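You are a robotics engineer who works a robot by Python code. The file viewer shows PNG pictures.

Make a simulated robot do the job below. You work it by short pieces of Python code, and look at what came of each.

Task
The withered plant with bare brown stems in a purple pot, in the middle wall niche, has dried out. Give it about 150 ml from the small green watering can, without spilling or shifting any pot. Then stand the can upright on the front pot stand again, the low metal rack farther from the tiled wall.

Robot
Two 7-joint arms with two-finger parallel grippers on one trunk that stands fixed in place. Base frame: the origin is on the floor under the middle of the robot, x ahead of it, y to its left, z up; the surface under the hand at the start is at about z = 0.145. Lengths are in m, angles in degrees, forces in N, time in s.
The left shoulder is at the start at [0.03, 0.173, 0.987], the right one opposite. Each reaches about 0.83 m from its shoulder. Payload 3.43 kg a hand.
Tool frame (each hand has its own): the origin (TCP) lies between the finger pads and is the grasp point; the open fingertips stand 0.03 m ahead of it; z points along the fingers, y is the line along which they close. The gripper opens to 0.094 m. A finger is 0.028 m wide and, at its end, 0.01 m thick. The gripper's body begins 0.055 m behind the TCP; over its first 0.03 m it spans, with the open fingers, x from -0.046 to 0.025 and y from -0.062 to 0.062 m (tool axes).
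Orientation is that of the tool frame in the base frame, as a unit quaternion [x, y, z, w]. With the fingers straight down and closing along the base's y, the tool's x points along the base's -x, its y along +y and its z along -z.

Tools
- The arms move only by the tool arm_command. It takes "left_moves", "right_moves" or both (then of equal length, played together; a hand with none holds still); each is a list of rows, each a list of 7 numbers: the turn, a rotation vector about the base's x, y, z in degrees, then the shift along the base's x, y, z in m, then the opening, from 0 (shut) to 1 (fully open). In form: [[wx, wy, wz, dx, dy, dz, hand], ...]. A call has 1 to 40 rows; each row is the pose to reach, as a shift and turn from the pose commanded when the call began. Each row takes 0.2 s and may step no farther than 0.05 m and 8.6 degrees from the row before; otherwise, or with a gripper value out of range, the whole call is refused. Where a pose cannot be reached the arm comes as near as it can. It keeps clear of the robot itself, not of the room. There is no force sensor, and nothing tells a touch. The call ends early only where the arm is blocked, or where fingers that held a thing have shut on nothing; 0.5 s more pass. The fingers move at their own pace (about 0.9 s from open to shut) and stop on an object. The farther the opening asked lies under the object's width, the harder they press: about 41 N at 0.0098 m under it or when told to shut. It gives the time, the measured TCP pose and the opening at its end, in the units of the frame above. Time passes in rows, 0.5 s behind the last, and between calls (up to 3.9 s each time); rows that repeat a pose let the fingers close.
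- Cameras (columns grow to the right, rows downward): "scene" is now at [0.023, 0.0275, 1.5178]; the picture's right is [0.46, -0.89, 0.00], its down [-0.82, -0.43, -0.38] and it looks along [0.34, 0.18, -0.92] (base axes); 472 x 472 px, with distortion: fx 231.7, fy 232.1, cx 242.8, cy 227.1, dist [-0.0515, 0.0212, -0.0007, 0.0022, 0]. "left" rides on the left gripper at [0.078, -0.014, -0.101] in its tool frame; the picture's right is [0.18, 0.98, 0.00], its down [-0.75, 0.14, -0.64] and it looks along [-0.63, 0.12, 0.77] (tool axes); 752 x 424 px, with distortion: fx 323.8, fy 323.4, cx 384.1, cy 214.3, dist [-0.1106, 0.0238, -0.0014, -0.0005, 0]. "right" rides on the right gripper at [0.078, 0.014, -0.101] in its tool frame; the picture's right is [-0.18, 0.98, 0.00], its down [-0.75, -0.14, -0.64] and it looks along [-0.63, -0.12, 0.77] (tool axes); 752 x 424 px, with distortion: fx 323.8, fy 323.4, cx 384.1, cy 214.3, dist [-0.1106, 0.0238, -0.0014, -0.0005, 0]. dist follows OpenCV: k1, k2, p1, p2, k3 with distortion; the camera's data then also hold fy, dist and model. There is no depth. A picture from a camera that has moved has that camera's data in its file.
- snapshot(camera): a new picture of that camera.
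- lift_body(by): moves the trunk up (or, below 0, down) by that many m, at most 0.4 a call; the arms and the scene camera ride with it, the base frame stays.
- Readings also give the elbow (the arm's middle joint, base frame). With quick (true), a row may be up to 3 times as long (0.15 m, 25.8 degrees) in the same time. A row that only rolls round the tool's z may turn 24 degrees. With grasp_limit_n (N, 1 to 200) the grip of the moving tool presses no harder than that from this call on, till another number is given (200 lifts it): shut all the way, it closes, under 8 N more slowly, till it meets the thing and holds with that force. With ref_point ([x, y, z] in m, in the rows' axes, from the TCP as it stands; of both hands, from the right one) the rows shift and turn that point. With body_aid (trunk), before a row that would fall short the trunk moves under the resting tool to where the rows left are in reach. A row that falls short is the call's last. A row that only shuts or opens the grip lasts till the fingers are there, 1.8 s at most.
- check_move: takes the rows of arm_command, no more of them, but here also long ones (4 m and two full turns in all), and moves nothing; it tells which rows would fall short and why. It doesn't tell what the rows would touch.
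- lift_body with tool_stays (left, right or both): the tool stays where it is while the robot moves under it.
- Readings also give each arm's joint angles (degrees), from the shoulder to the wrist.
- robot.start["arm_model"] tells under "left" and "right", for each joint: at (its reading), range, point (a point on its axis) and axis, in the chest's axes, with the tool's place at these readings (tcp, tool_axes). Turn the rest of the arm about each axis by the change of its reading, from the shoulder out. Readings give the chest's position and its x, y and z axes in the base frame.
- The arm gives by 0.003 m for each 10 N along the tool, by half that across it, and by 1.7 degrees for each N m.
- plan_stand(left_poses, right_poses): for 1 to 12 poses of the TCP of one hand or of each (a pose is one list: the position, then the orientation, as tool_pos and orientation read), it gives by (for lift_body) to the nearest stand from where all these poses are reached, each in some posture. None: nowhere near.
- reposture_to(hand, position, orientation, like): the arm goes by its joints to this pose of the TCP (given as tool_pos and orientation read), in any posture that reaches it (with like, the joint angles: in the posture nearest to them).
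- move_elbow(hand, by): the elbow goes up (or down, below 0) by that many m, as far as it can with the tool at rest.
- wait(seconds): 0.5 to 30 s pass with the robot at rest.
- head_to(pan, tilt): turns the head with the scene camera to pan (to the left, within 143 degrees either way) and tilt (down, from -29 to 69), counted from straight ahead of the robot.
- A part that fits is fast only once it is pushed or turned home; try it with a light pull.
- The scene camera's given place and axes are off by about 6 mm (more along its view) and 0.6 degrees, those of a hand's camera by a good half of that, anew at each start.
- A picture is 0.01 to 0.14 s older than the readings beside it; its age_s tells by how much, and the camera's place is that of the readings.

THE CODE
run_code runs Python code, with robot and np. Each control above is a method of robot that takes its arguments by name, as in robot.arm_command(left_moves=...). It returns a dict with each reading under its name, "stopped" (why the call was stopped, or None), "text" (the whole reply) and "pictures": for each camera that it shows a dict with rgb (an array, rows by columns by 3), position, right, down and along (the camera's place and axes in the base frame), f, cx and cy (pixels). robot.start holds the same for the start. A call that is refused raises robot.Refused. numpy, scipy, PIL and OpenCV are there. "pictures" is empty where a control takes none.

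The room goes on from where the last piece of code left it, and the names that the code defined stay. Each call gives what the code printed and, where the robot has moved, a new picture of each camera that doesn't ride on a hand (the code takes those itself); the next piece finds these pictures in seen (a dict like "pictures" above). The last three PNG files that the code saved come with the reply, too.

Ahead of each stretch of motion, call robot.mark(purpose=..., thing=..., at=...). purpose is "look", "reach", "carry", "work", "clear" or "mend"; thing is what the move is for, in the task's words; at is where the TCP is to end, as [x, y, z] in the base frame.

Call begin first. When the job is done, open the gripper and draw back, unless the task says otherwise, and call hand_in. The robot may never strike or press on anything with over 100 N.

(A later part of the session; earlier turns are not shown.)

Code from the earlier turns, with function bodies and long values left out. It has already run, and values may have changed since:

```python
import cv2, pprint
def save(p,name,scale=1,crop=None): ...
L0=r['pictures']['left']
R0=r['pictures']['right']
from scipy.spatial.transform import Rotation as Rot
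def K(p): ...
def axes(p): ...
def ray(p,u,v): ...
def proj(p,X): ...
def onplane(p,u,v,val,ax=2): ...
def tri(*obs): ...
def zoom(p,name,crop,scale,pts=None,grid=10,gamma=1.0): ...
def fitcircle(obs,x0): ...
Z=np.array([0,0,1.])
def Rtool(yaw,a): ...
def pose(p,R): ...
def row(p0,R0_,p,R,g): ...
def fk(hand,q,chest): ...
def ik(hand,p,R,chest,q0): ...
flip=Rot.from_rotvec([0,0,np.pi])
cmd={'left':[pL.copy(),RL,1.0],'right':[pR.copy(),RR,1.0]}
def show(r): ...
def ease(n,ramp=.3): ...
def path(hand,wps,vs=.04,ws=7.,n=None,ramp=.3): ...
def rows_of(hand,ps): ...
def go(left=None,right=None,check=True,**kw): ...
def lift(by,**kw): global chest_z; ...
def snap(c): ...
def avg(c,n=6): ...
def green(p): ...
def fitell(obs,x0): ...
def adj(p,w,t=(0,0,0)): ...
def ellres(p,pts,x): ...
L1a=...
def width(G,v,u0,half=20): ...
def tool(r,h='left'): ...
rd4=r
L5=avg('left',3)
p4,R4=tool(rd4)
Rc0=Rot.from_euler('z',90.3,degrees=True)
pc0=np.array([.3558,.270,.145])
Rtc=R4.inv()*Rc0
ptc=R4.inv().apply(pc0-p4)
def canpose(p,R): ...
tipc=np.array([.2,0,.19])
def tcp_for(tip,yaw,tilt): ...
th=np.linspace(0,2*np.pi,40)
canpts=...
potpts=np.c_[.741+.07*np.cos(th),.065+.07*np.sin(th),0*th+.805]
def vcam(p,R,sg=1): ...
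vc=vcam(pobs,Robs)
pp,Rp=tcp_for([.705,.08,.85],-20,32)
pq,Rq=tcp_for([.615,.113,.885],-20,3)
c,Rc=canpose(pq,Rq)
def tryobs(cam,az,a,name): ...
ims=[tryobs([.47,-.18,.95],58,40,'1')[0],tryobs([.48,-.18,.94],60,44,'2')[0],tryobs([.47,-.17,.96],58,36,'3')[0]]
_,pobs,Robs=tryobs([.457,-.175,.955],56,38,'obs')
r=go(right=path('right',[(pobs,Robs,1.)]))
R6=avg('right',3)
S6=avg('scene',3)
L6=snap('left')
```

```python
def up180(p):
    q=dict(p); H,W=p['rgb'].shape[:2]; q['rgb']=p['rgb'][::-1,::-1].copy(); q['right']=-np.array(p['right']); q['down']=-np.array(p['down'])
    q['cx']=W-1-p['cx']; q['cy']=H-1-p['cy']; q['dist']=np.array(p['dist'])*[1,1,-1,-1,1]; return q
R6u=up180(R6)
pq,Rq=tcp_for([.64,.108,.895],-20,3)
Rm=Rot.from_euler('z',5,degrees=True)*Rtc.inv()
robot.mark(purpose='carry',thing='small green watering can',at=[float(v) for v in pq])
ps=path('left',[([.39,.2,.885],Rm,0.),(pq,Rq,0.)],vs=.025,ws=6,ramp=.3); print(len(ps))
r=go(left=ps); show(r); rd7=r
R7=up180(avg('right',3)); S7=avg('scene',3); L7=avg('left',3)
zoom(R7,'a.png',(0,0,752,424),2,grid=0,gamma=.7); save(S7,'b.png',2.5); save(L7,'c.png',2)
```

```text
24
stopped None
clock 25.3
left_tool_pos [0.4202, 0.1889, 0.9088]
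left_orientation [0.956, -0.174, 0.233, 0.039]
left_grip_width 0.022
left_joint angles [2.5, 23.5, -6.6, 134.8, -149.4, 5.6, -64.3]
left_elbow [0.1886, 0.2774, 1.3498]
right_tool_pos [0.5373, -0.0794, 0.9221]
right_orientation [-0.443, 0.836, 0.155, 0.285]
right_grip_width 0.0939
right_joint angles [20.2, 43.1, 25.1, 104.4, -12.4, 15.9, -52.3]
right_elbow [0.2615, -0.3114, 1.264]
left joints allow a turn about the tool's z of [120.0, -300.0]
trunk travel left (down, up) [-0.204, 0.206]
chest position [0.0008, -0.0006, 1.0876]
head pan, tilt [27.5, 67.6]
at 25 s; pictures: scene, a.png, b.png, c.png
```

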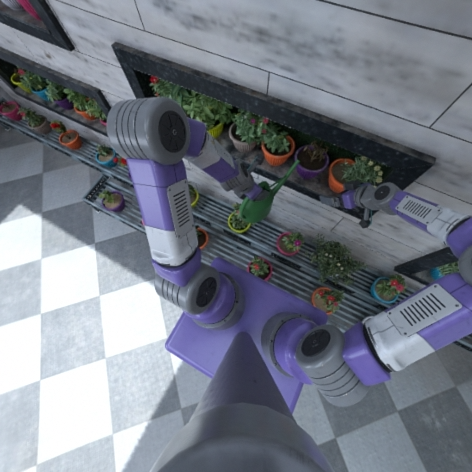

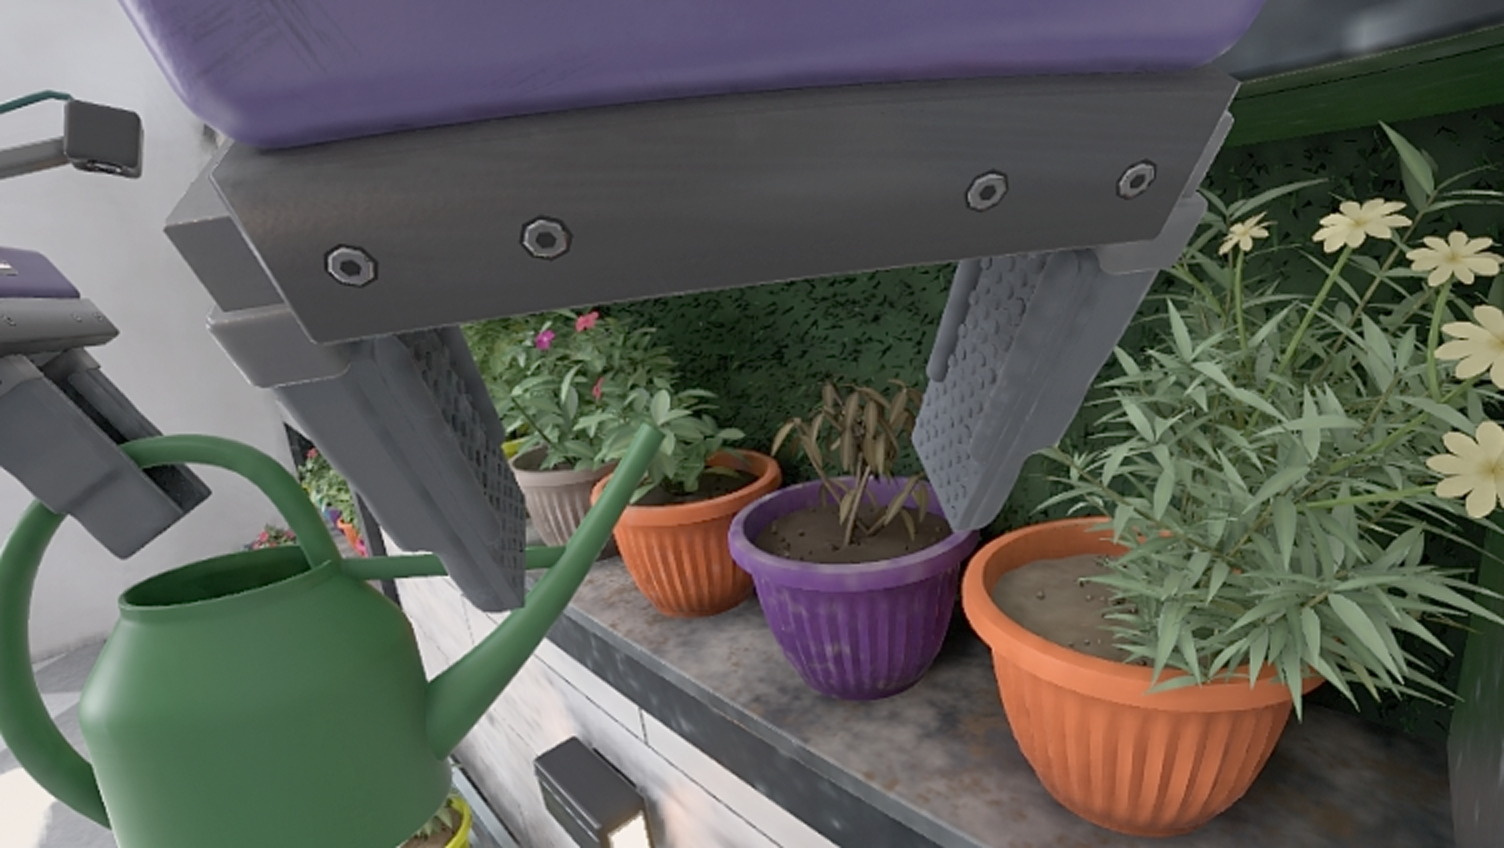

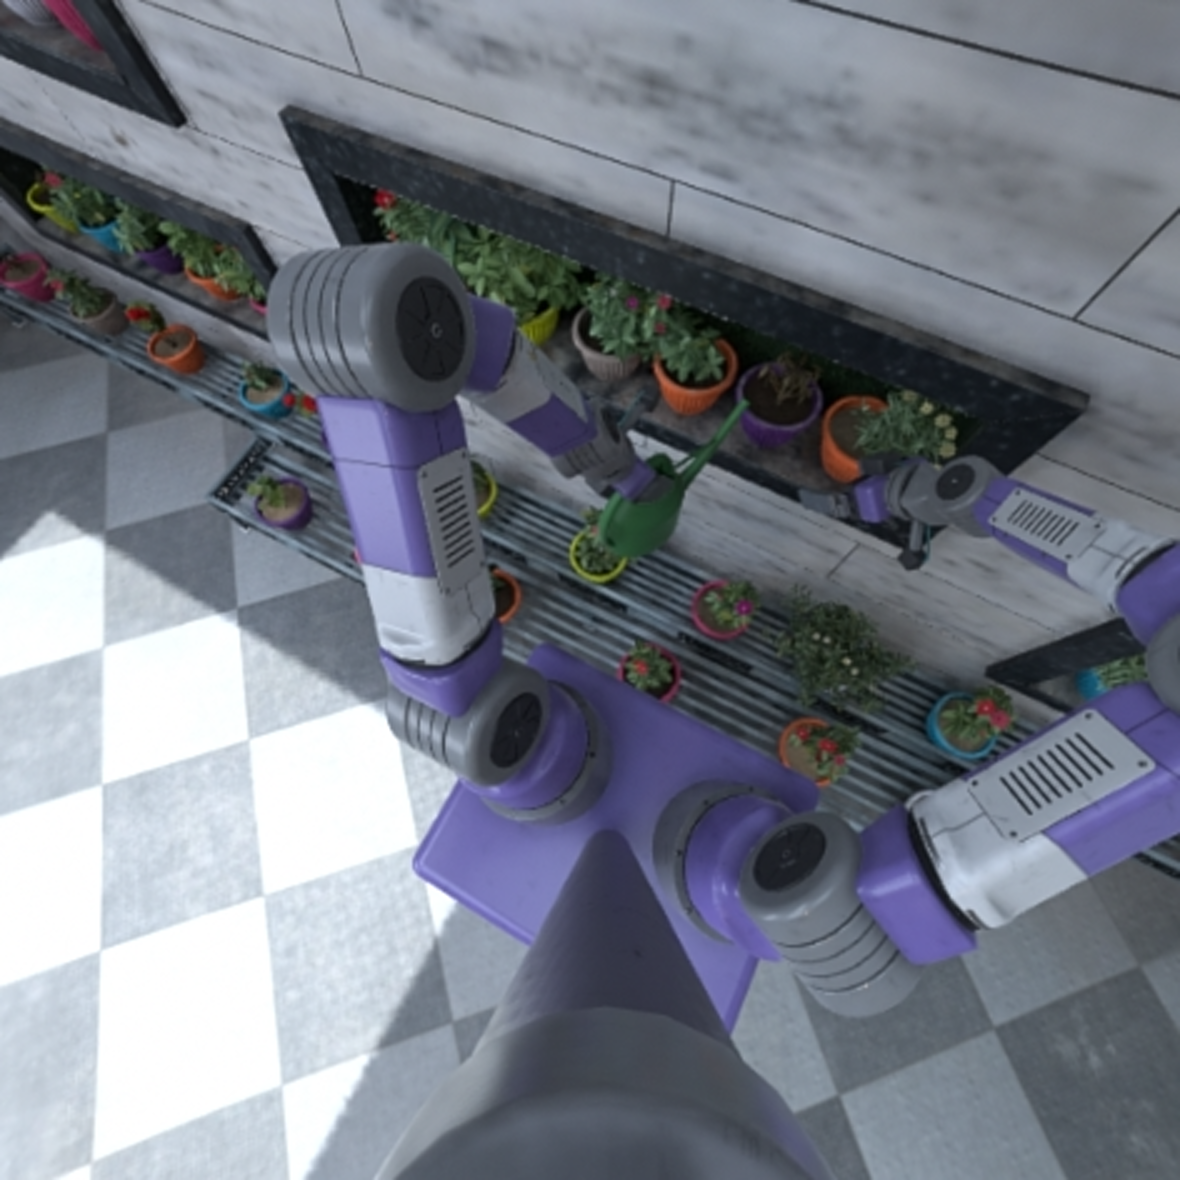

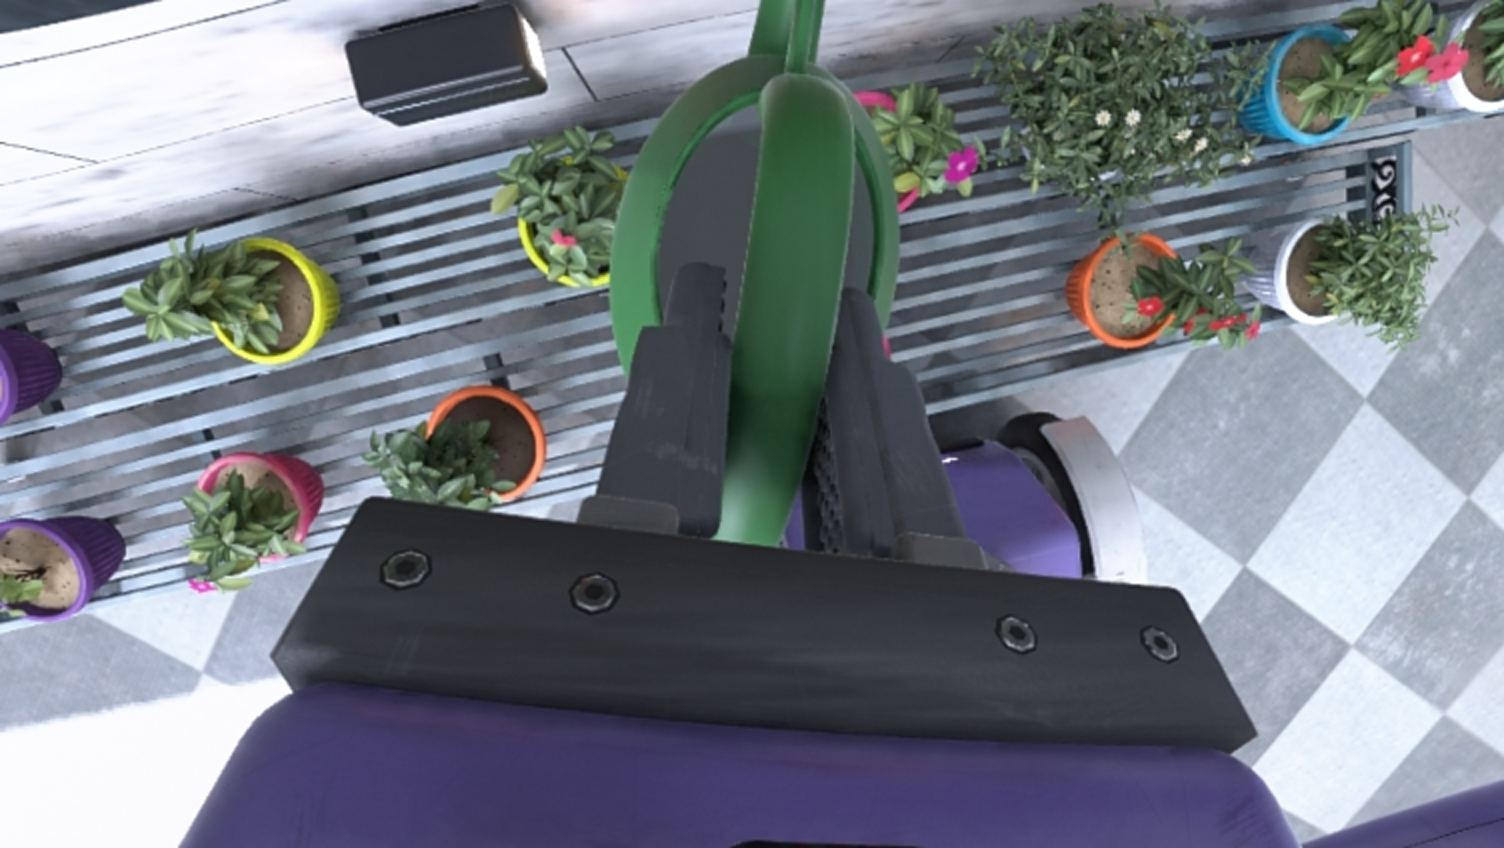

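```python
p7,R7t=tool(rd7); c7,Rc7=canpose(p7,R7t)
def tocan(p,u,v,c,Rc):
    o,d=ray(p,u,v); o=Rc.inv().apply(o-c); d=Rc.inv().apply(d); return (o-d*o[1]/d[1]).round(4)
zoom(R7,'a.png',(0,200,250,424),5,pts=proj(R7,c7+Rc7.apply(canpts)),gamma=.6)
zoom(R7,'b.png',(260,170,510,360),6,pts=proj(R7,np.r_[c7+Rc7.apply(canpts),potpts]),gamma=.6)
zoom(S7,'c.png',(230,120,350,235),9,pts=proj(S7,np.r_[c7+Rc7.apply(canpts),potpts]),gamma=.7)
print(Rc7.as_euler('ZYX',degrees=True))
```

```text
[-20.12822908   2.74882387   0.11589257]
at 25 s; pictures: a.png, b.png, c.png
```

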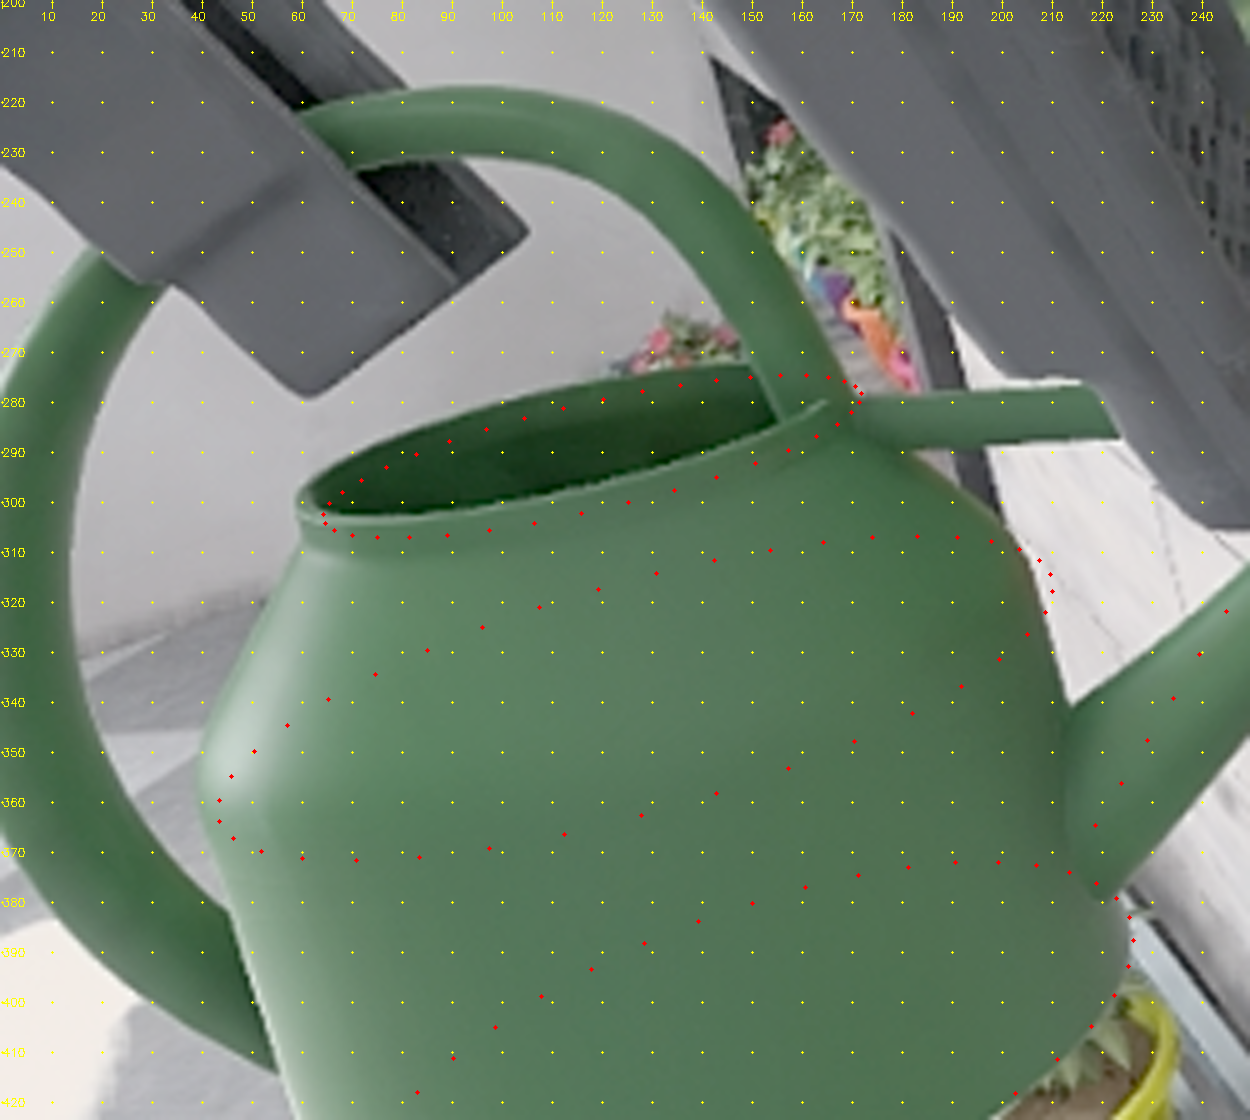

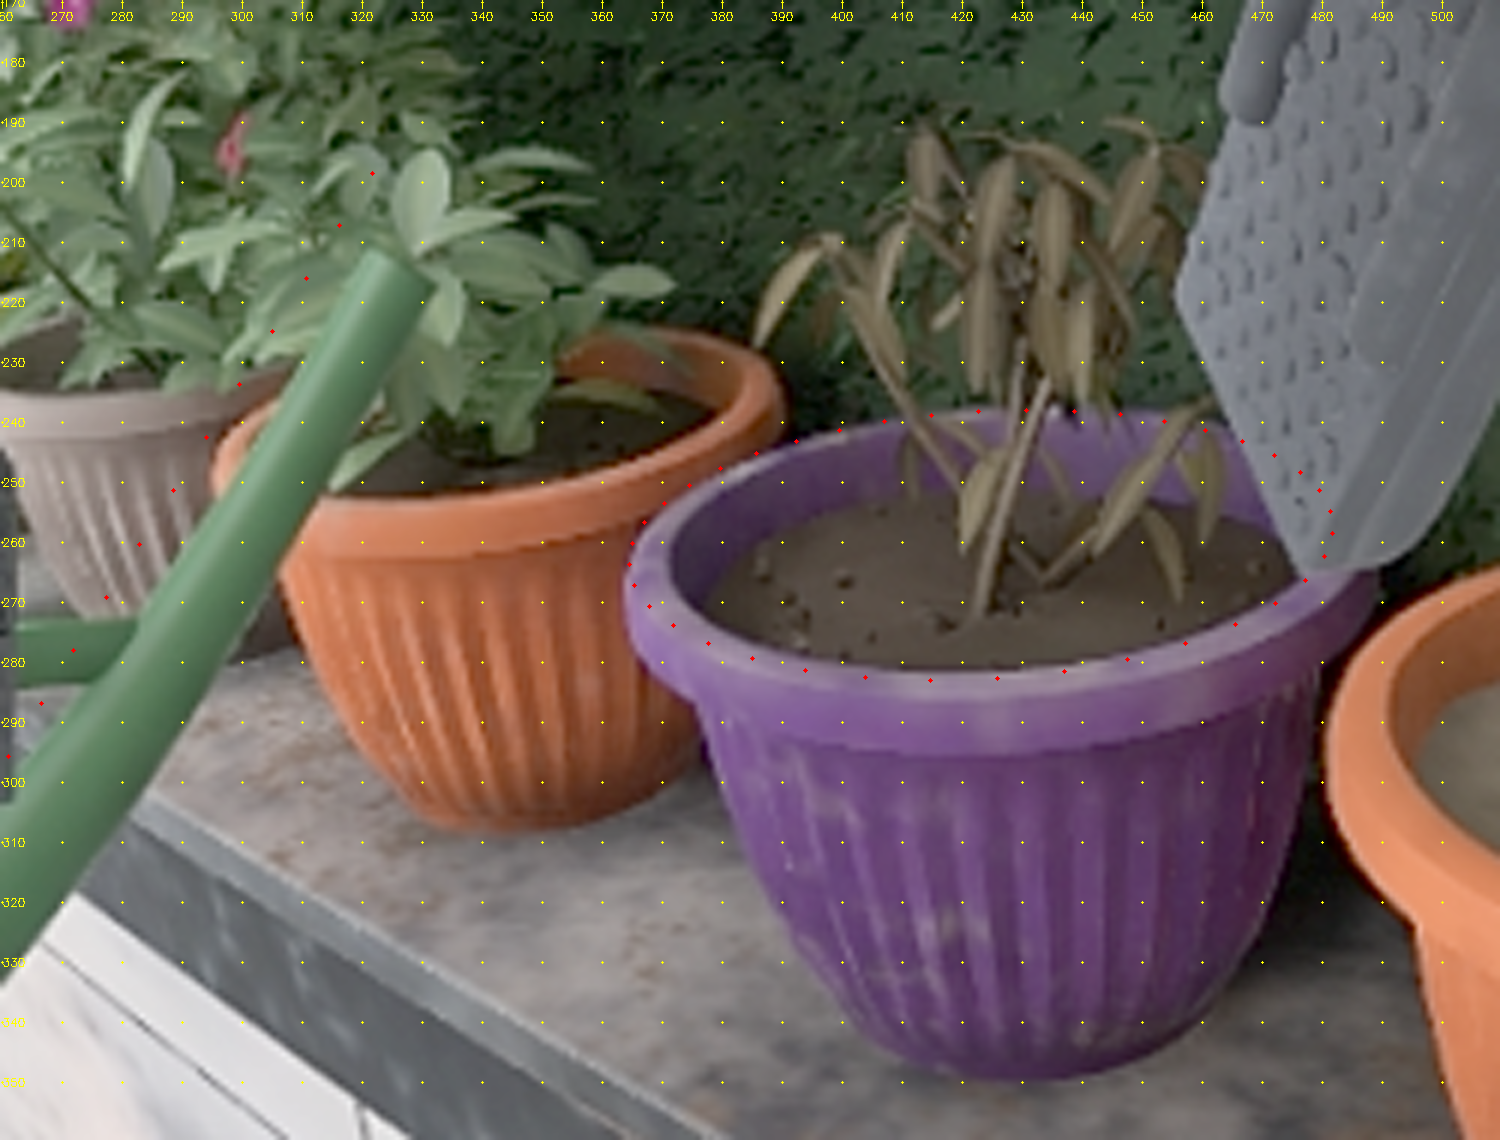

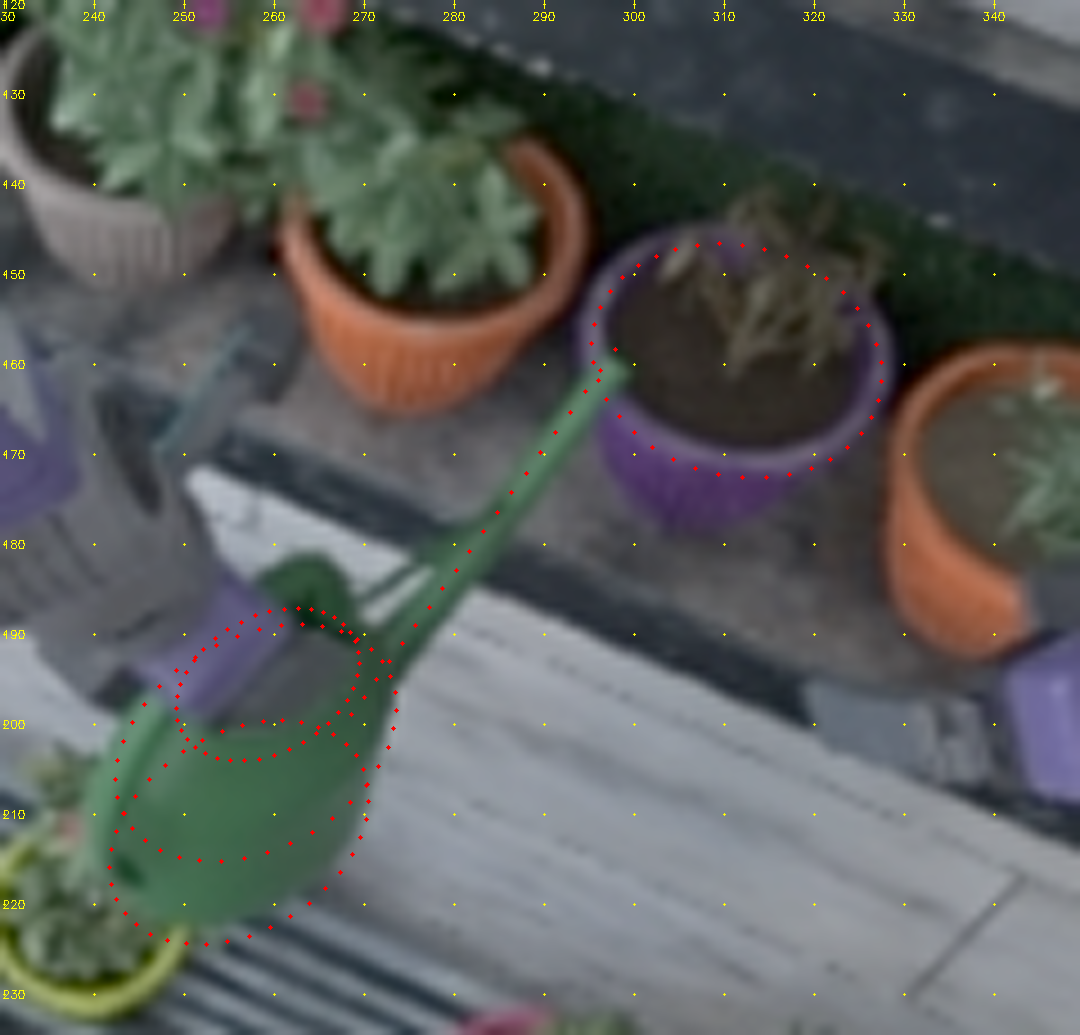

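```python
for nm,uv in dict(tip=(326.8,214.5),tiplow=(331.6,217.5),tipup=(322,211.5),under1=(316,250),under2=(300,277),under3=(283,303),under4=(250,346.5),root=(220,379),rimf=(167,278),rimb=(59,300.5),shb=(39.5,356),shf=(204,309),basef=(225,386)).items(): print(nm,tocan(R7,*uv,c7,Rc7))
print('tip via scene',Rc7.inv().apply(tri((R7,326.8,214.5),(S7,297.8,160))[0]-c7))
o1,d1=ray(L1a,333.7,36.3); print('L1 ray at z .175',Rc0.inv().apply(onplane(L1a,333.7,36.3,.145+.175)-pc0))
obs=[(R7,[(371.5,262),(374,256),(385,248.5),(400,243.3),(375,270),(385,276),(400,279.8),(420,281),(440,279.5),(460,274),(474,267),(450,240),(463,243)]),
     (R0,[(488,132.5),(475,136.5),(465,143),(456,153),(450.5,164),(449,175),(452,186),(458,194)]),
     (L0,[(174,204),(160,201),(148,200.5),(136,203),(128,209),(125.5,217),(128,227),(134,236)])]
print(fitcircle(obs,[.74,.06,.8,.06]))
print('stem',onplane(R7,423,273.5,.785),tri((R7,423,273.5),(S7,311,161.5)),'leaf',tri((R7,386,227),(S7,303,150.5)),tri((R7,397,209),(S7,307,146.5)))
S7=avg('scene',12)
def ring(h): return np.c_[.0705*np.cos(th),.048*np.sin(th),0*th+h]
zoom(S7,'a.png',(240,178,280,212),24,gamma=.7,grid=5)
zoom(S7,'b.png',(240,178,280,212),24,gamma=.7,grid=0,pts=proj(S7,c7+Rc7.apply(np.r_[ring(.09)[:18],ring(.06)[:18],canpts[80:120]]))+[-.7,-1.7])
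zoom(L7,'c.png',(295,15,465,170),7,gamma=.8)
```

```text
tip [0.2038 0.     0.172 ]
tiplow [0.2088 0.     0.168 ]
tipup [0.199 0.    0.176]
under1 [0.1881 0.     0.1353]
under2 [0.1675 0.     0.1088]
under3 [0.1459 0.     0.0835]
under4 [0.1046 0.     0.0421]
root [0.068  0.     0.0125]
rimf [0.0416 0.     0.1348]
rimb [-0.051  0.     0.132]
shb [-0.079   0.      0.0833]
shf [0.0682 0.     0.0959]
basef [ 0.0712 -0.      0.0023]
tip via scene [0.20549224 0.00136179 0.17267615]
L1 ray at z .175 [ 0.20510674 -0.00219443  0.175     ]
(array([0.7428, 0.0634, 0.8042, 0.065 ]), array([-0.0012, -0.0007, -0.0009, -0.0007, -0.001 , -0.0005, -0.0002,
       -0.0003,  0.0002, -0.0006,  0.0004,  0.0022,  0.0014,  0.0016,
        0.0019,  0.0012,  0.    , -0.0005, -0.0007, -0.0009, -0.0003,
        0.002 , -0.0001, -0.0007, -0.0003,  0.0005,  0.0004, -0.0005,
       -0.0017]))
stem [0.73739547 0.06193126 0.785     ] (array([0.7434, 0.0641, 0.7843]), [0.0029, 0.0029]) leaf (array([0.7342, 0.112 , 0.84  ]), [0.002, 0.002]) (array([0.7451, 0.102 , 0.8607]), [0.0001, 0.0001])
at 25 s; pictures: a.png, b.png, c.png
```

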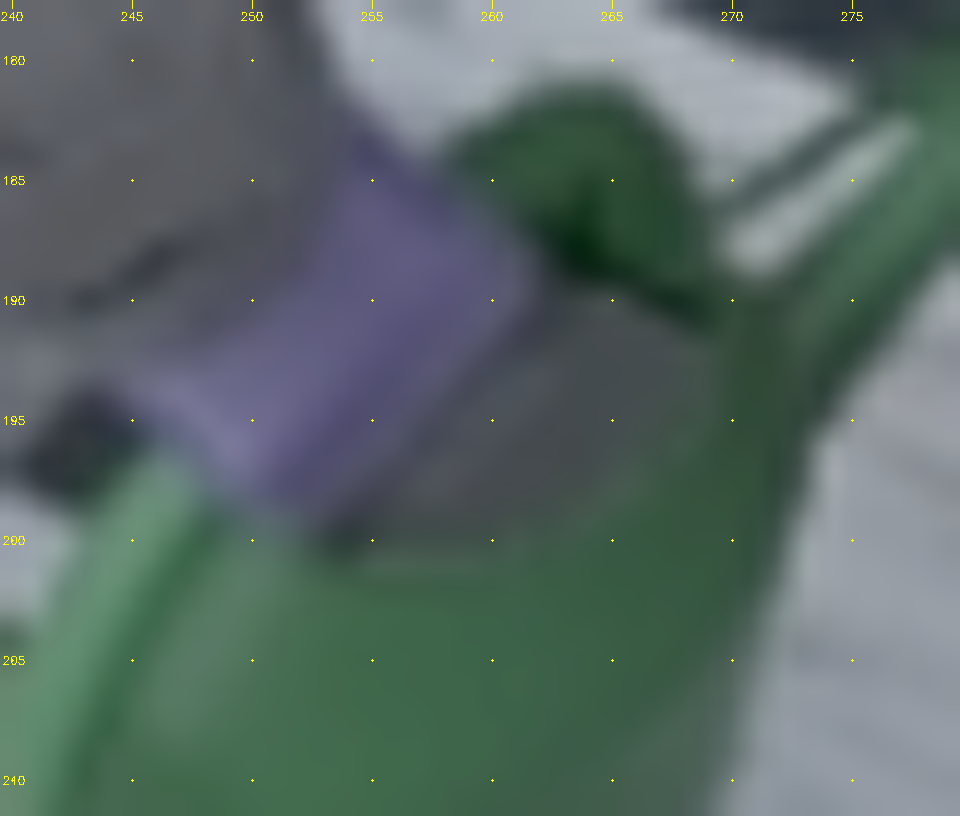

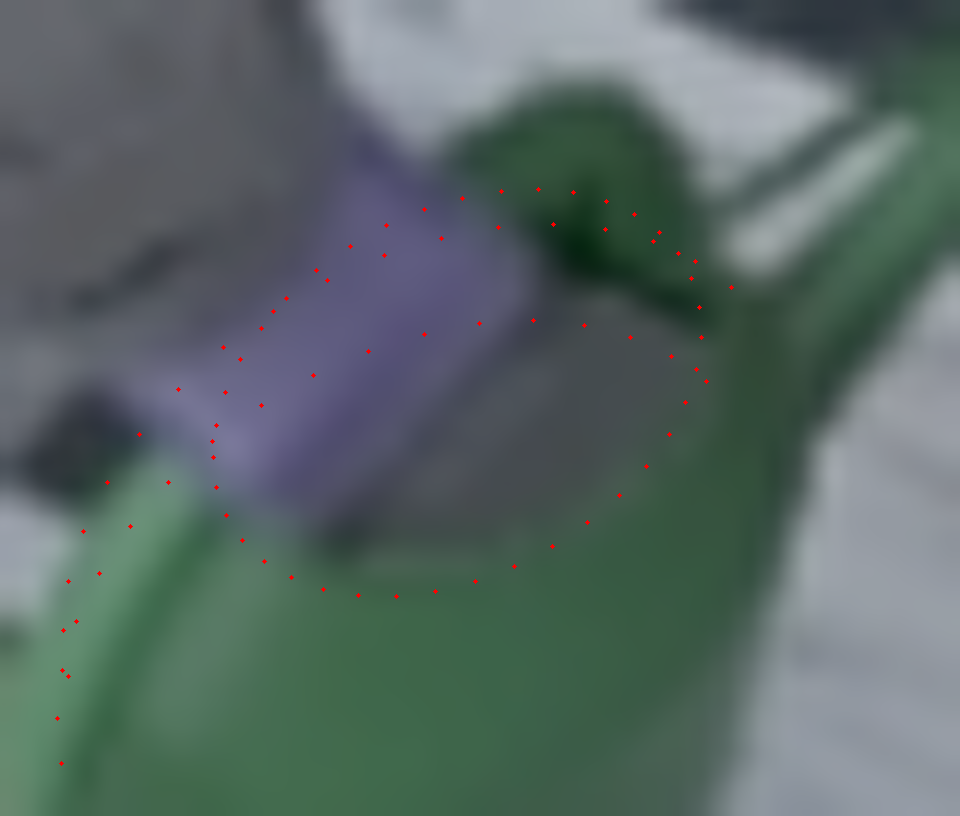

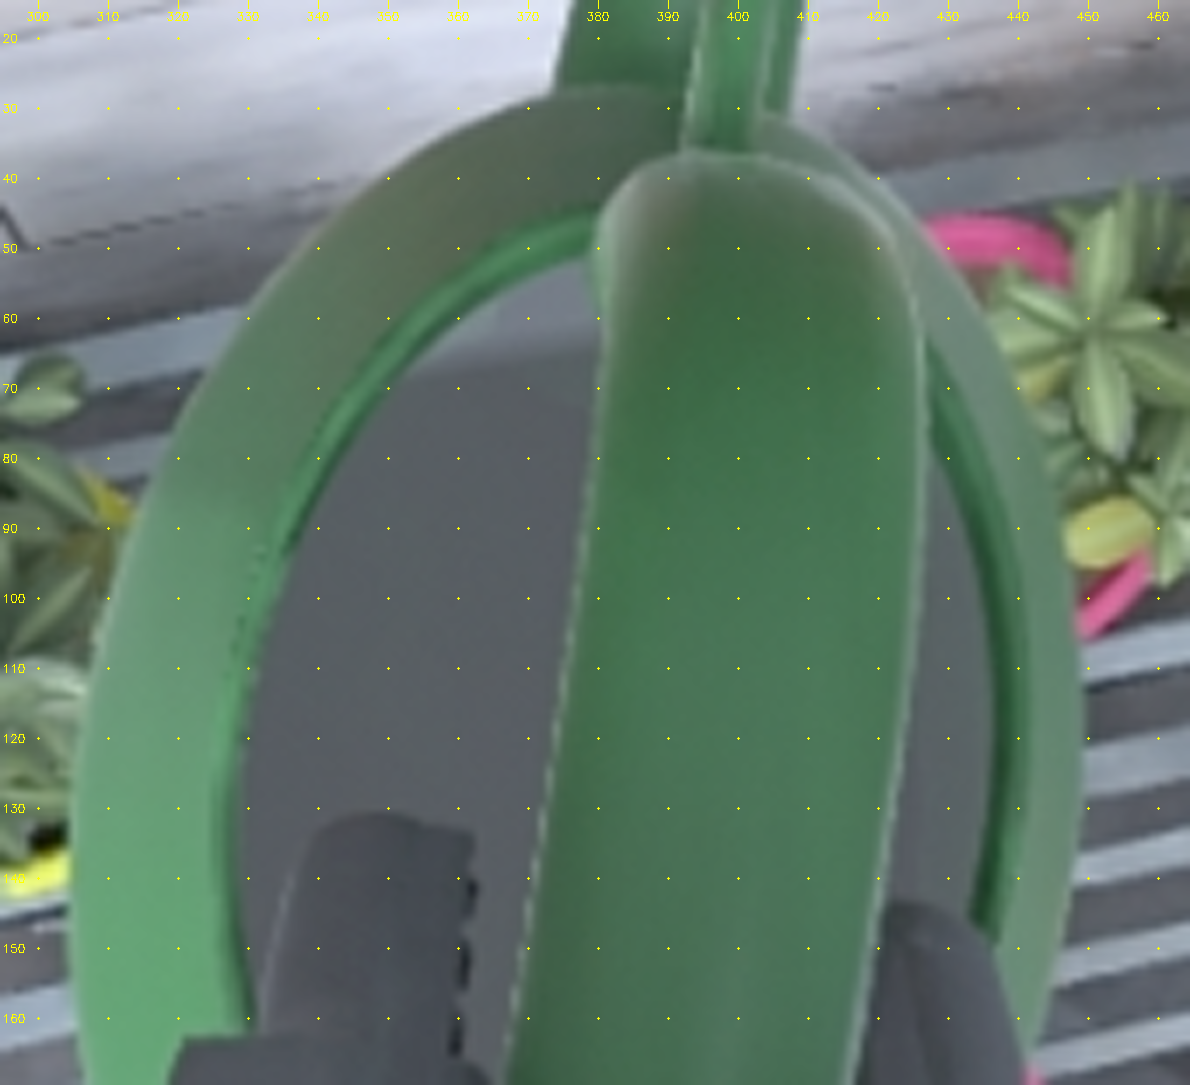

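```python
tipc=np.array([.205,0,.172])
canpts[120:]=np.linspace([.07,0,.03],tipc,20)
c_,Rc_=canpose(*cmd['left'][:2]); tip0=c_+Rc_.apply(tipc); print(tip0)
TIP=np.array([.712,.077,.862]); YAW=-20
ps=[(*tcp_for(tip0+(TIP-tip0)*np.array([k,k,k*k]),YAW,3+14*k),0.) for k in ease(13,.4)]
print(robot.check_move(left_moves=rows_of('left',ps+[(*tcp_for(TIP-Z*.008,YAW,t),0.) for t in range(18,42)]))['text'])
robot.mark(purpose='carry',thing='small green watering can',at=[float(v) for v in ps[-1][0]])
r=go(left=ps); show(r); rd8=r
R8=up180(avg('right',3)); S8=avg('scene',8); L8=avg('left',3)
c8,Rc8=canpose(*tool(r)); print(Rc8.as_euler('ZYX',degrees=True),c8+Rc8.apply(tipc))
zoom(R8,'a.png',(0,0,752,424),2,grid=0,gamma=.7,pts=proj(R8,c8+Rc8.apply(canpts))); zoom(S8,'b.png',(235,110,345,215),10,gamma=.7); save(L8,'c.png',2)
```

```text
[0.64380679 0.10661444 0.87676299]
every row is in reach
stopped None
clock 28.2
left_tool_pos [0.5019, 0.1546, 0.949]
left_orientation [0.977, -0.178, 0.114, 0.019]
left_grip_width 0.022
left_joint angles [-43.1, 46.0, -55.7, 105.8, -142.4, -35.8, -50.3]
left_elbow [0.2299, 0.1105, 1.3355]
right_tool_pos [0.5373, -0.0792, 0.9222]
right_orientation [-0.443, 0.836, 0.154, 0.285]
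right_grip_width 0.0939
right_joint angles [20.2, 43.1, 25.1, 104.4, -12.5, 15.9, -52.3]
right_elbow [0.2615, -0.3114, 1.264]
left joints allow a turn about the tool's z of [140.0, -240.0]
trunk travel left (down, up) [-0.204, 0.206]
chest position [0.0008, -0.0005, 1.088]
head pan, tilt [27.5, 67.6]
[-20.15709574  16.80183416   0.04908464] [0.71192687 0.077649   0.86192544]
at 28 s; pictures: scene, a.png, b.png, c.png
```

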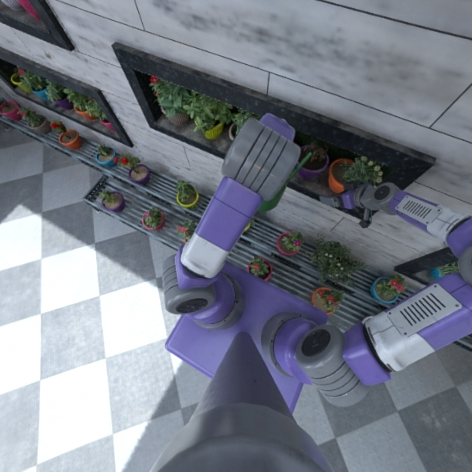

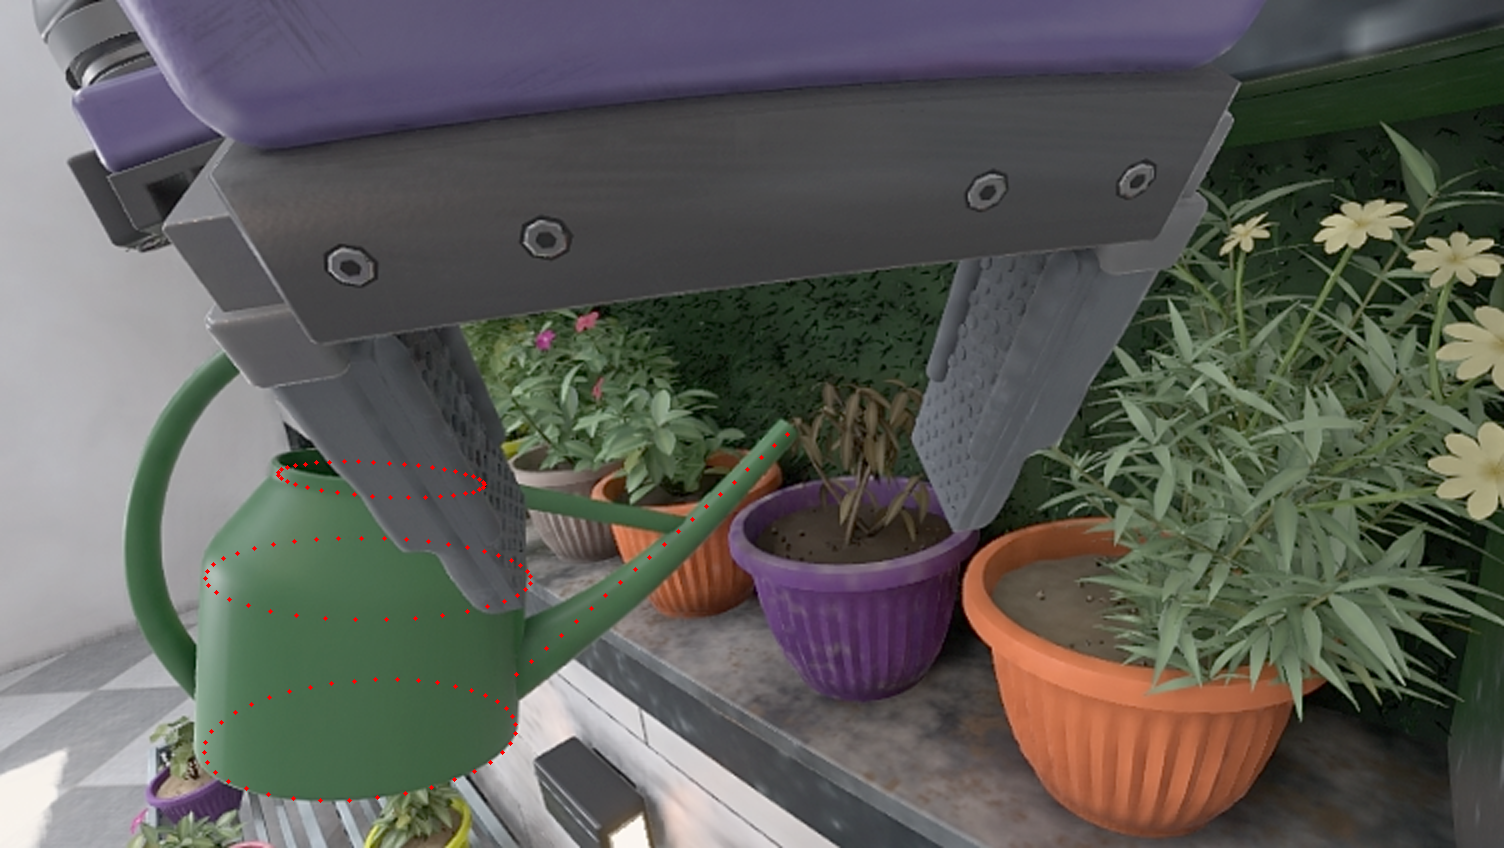

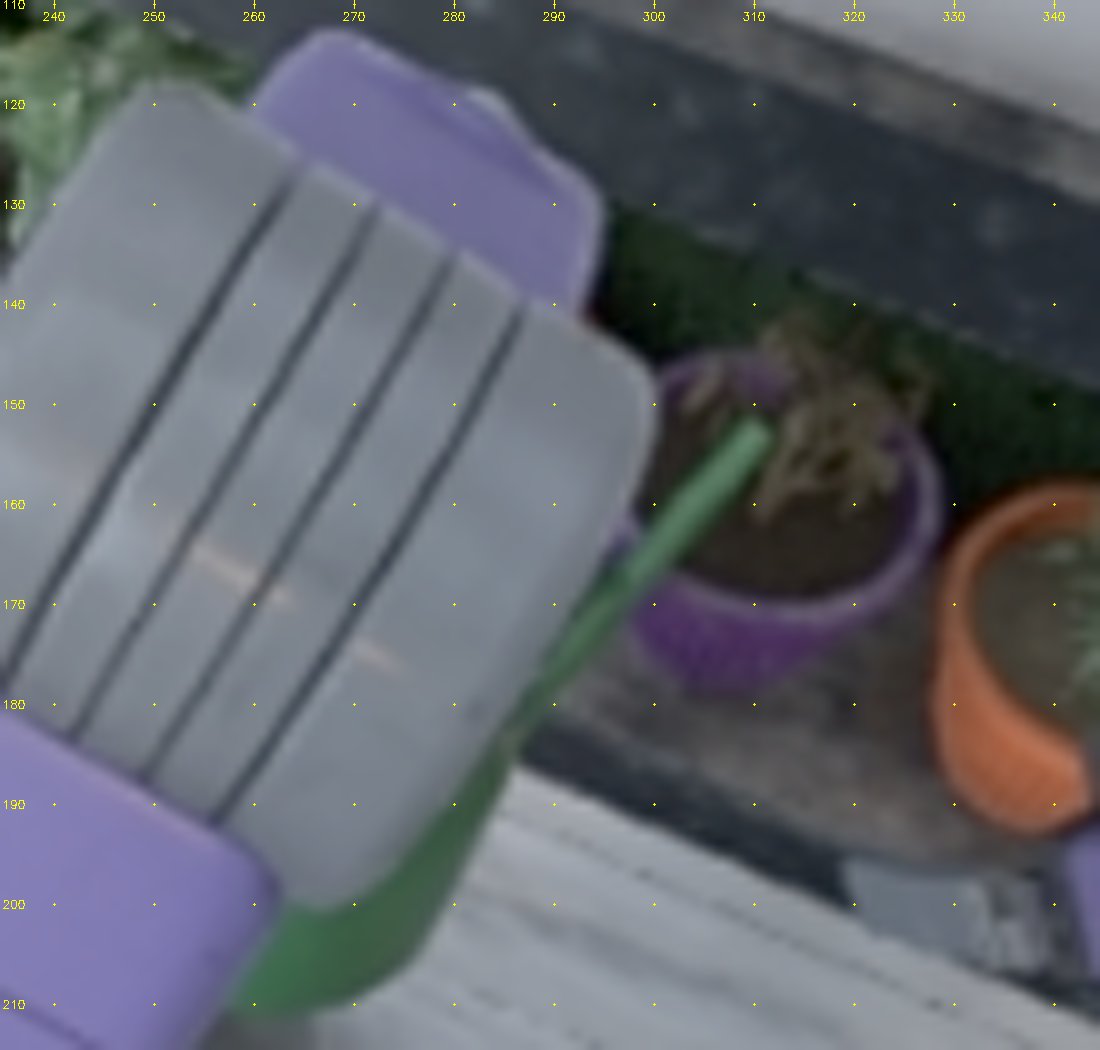

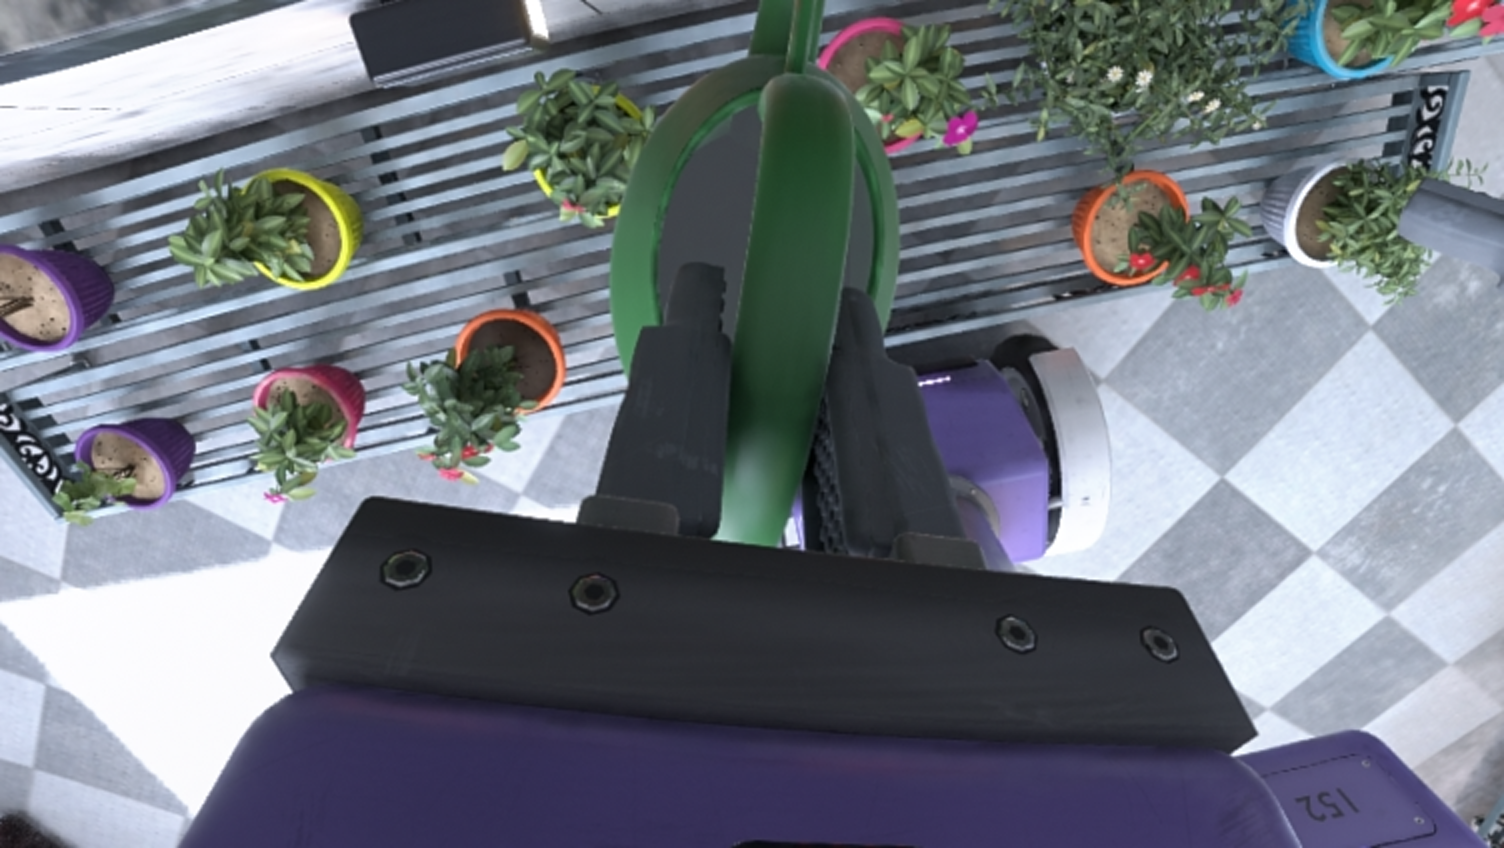

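```python
log=[]
Rcam_can=Rot.from_matrix(axes(L8).T).inv()*Rc8
def tilt_of(L): return (Rot.from_matrix(axes(L).T)*Rcam_can).as_euler('ZYX',degrees=True)[1]
def observe(r,t):
    Rr=up180(avg('right',2)); Ll=snap('left'); e=dict(cmd=t,clock=r['clock'],R=Rr,L=Ll,tilt=tilt_of(Ll),rd=r); log.append(e); return e
def change(A,B):
    a=cv2.GaussianBlur(A['rgb'].astype(np.float32),(0,0),.8); b=cv2.GaussianBlur(B['rgb'].astype(np.float32),(0,0),.8)
    W=np.eye(2,3,dtype=np.float32)
    _,W=cv2.findTransformECC(b[270:400,380:620].mean(2),a[270:400,380:620].mean(2),W,cv2.MOTION_TRANSLATION)
    a=cv2.warpAffine(a,W,(752,424),flags=cv2.INTER_LINEAR|cv2.WARP_INVERSE_MAP); a*=b[290:400,380:620].mean()/a[290:400,380:620].mean()
    d=np.abs(a-b).mean(2)[243:272,392:440]; return float(np.median(d.max(1))),float(d.max())
TIP=np.array([.713,.077,.856])
robot.mark(purpose='work',thing='pour about 150 ml on the withered plant in the purple pot',at=[float(v) for v in tcp_for(TIP,YAW,30)[0]])
r=go(left=[(*tcp_for(TIP+Z*.006*(1-k),YAW,17+3*k),0.) for k in ease(4,.4)],check=False); tcur=20.
e=observe(r,tcur); ch_=change(e['R'],R8); print(tcur,round(e['tilt'],2),r['clock'],ch_)
while ch_[0]<6 and tcur<24.9:
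    tcur+=1. if tcur<21.9 else .75
    r=go(left=[(*tcp_for(TIP,YAW,tcur),0.)],check=False); e=observe(r,tcur); ch_=change(e['R'],R8); print(tcur,round(e['tilt'],2),r['clock'],ch_)
zoom(e['R'],'a.png',(320,180,490,310),8,gamma=.6); save(e['L'],'b.png',1.5)
```

```text
20.0 20.0 29.5 (4.031332969665527, 7.932918548583984)
21.0 20.86 30.1 (3.7292606830596924, 6.625995635986328)
22.0 21.83 30.6 (3.1387672424316406, 6.6969733238220215)
22.75 22.77 31.3 (4.298084735870361, 6.662078380584717)
23.5 23.64 31.9 (4.266491413116455, 9.614434242248535)
24.25 24.03 32.6 (4.43500280380249, 6.070634365081787)
25.0 25.26 33.4 (5.094612121582031, 8.10252571105957)
at 33 s; pictures: scene, a.png, b.png
```

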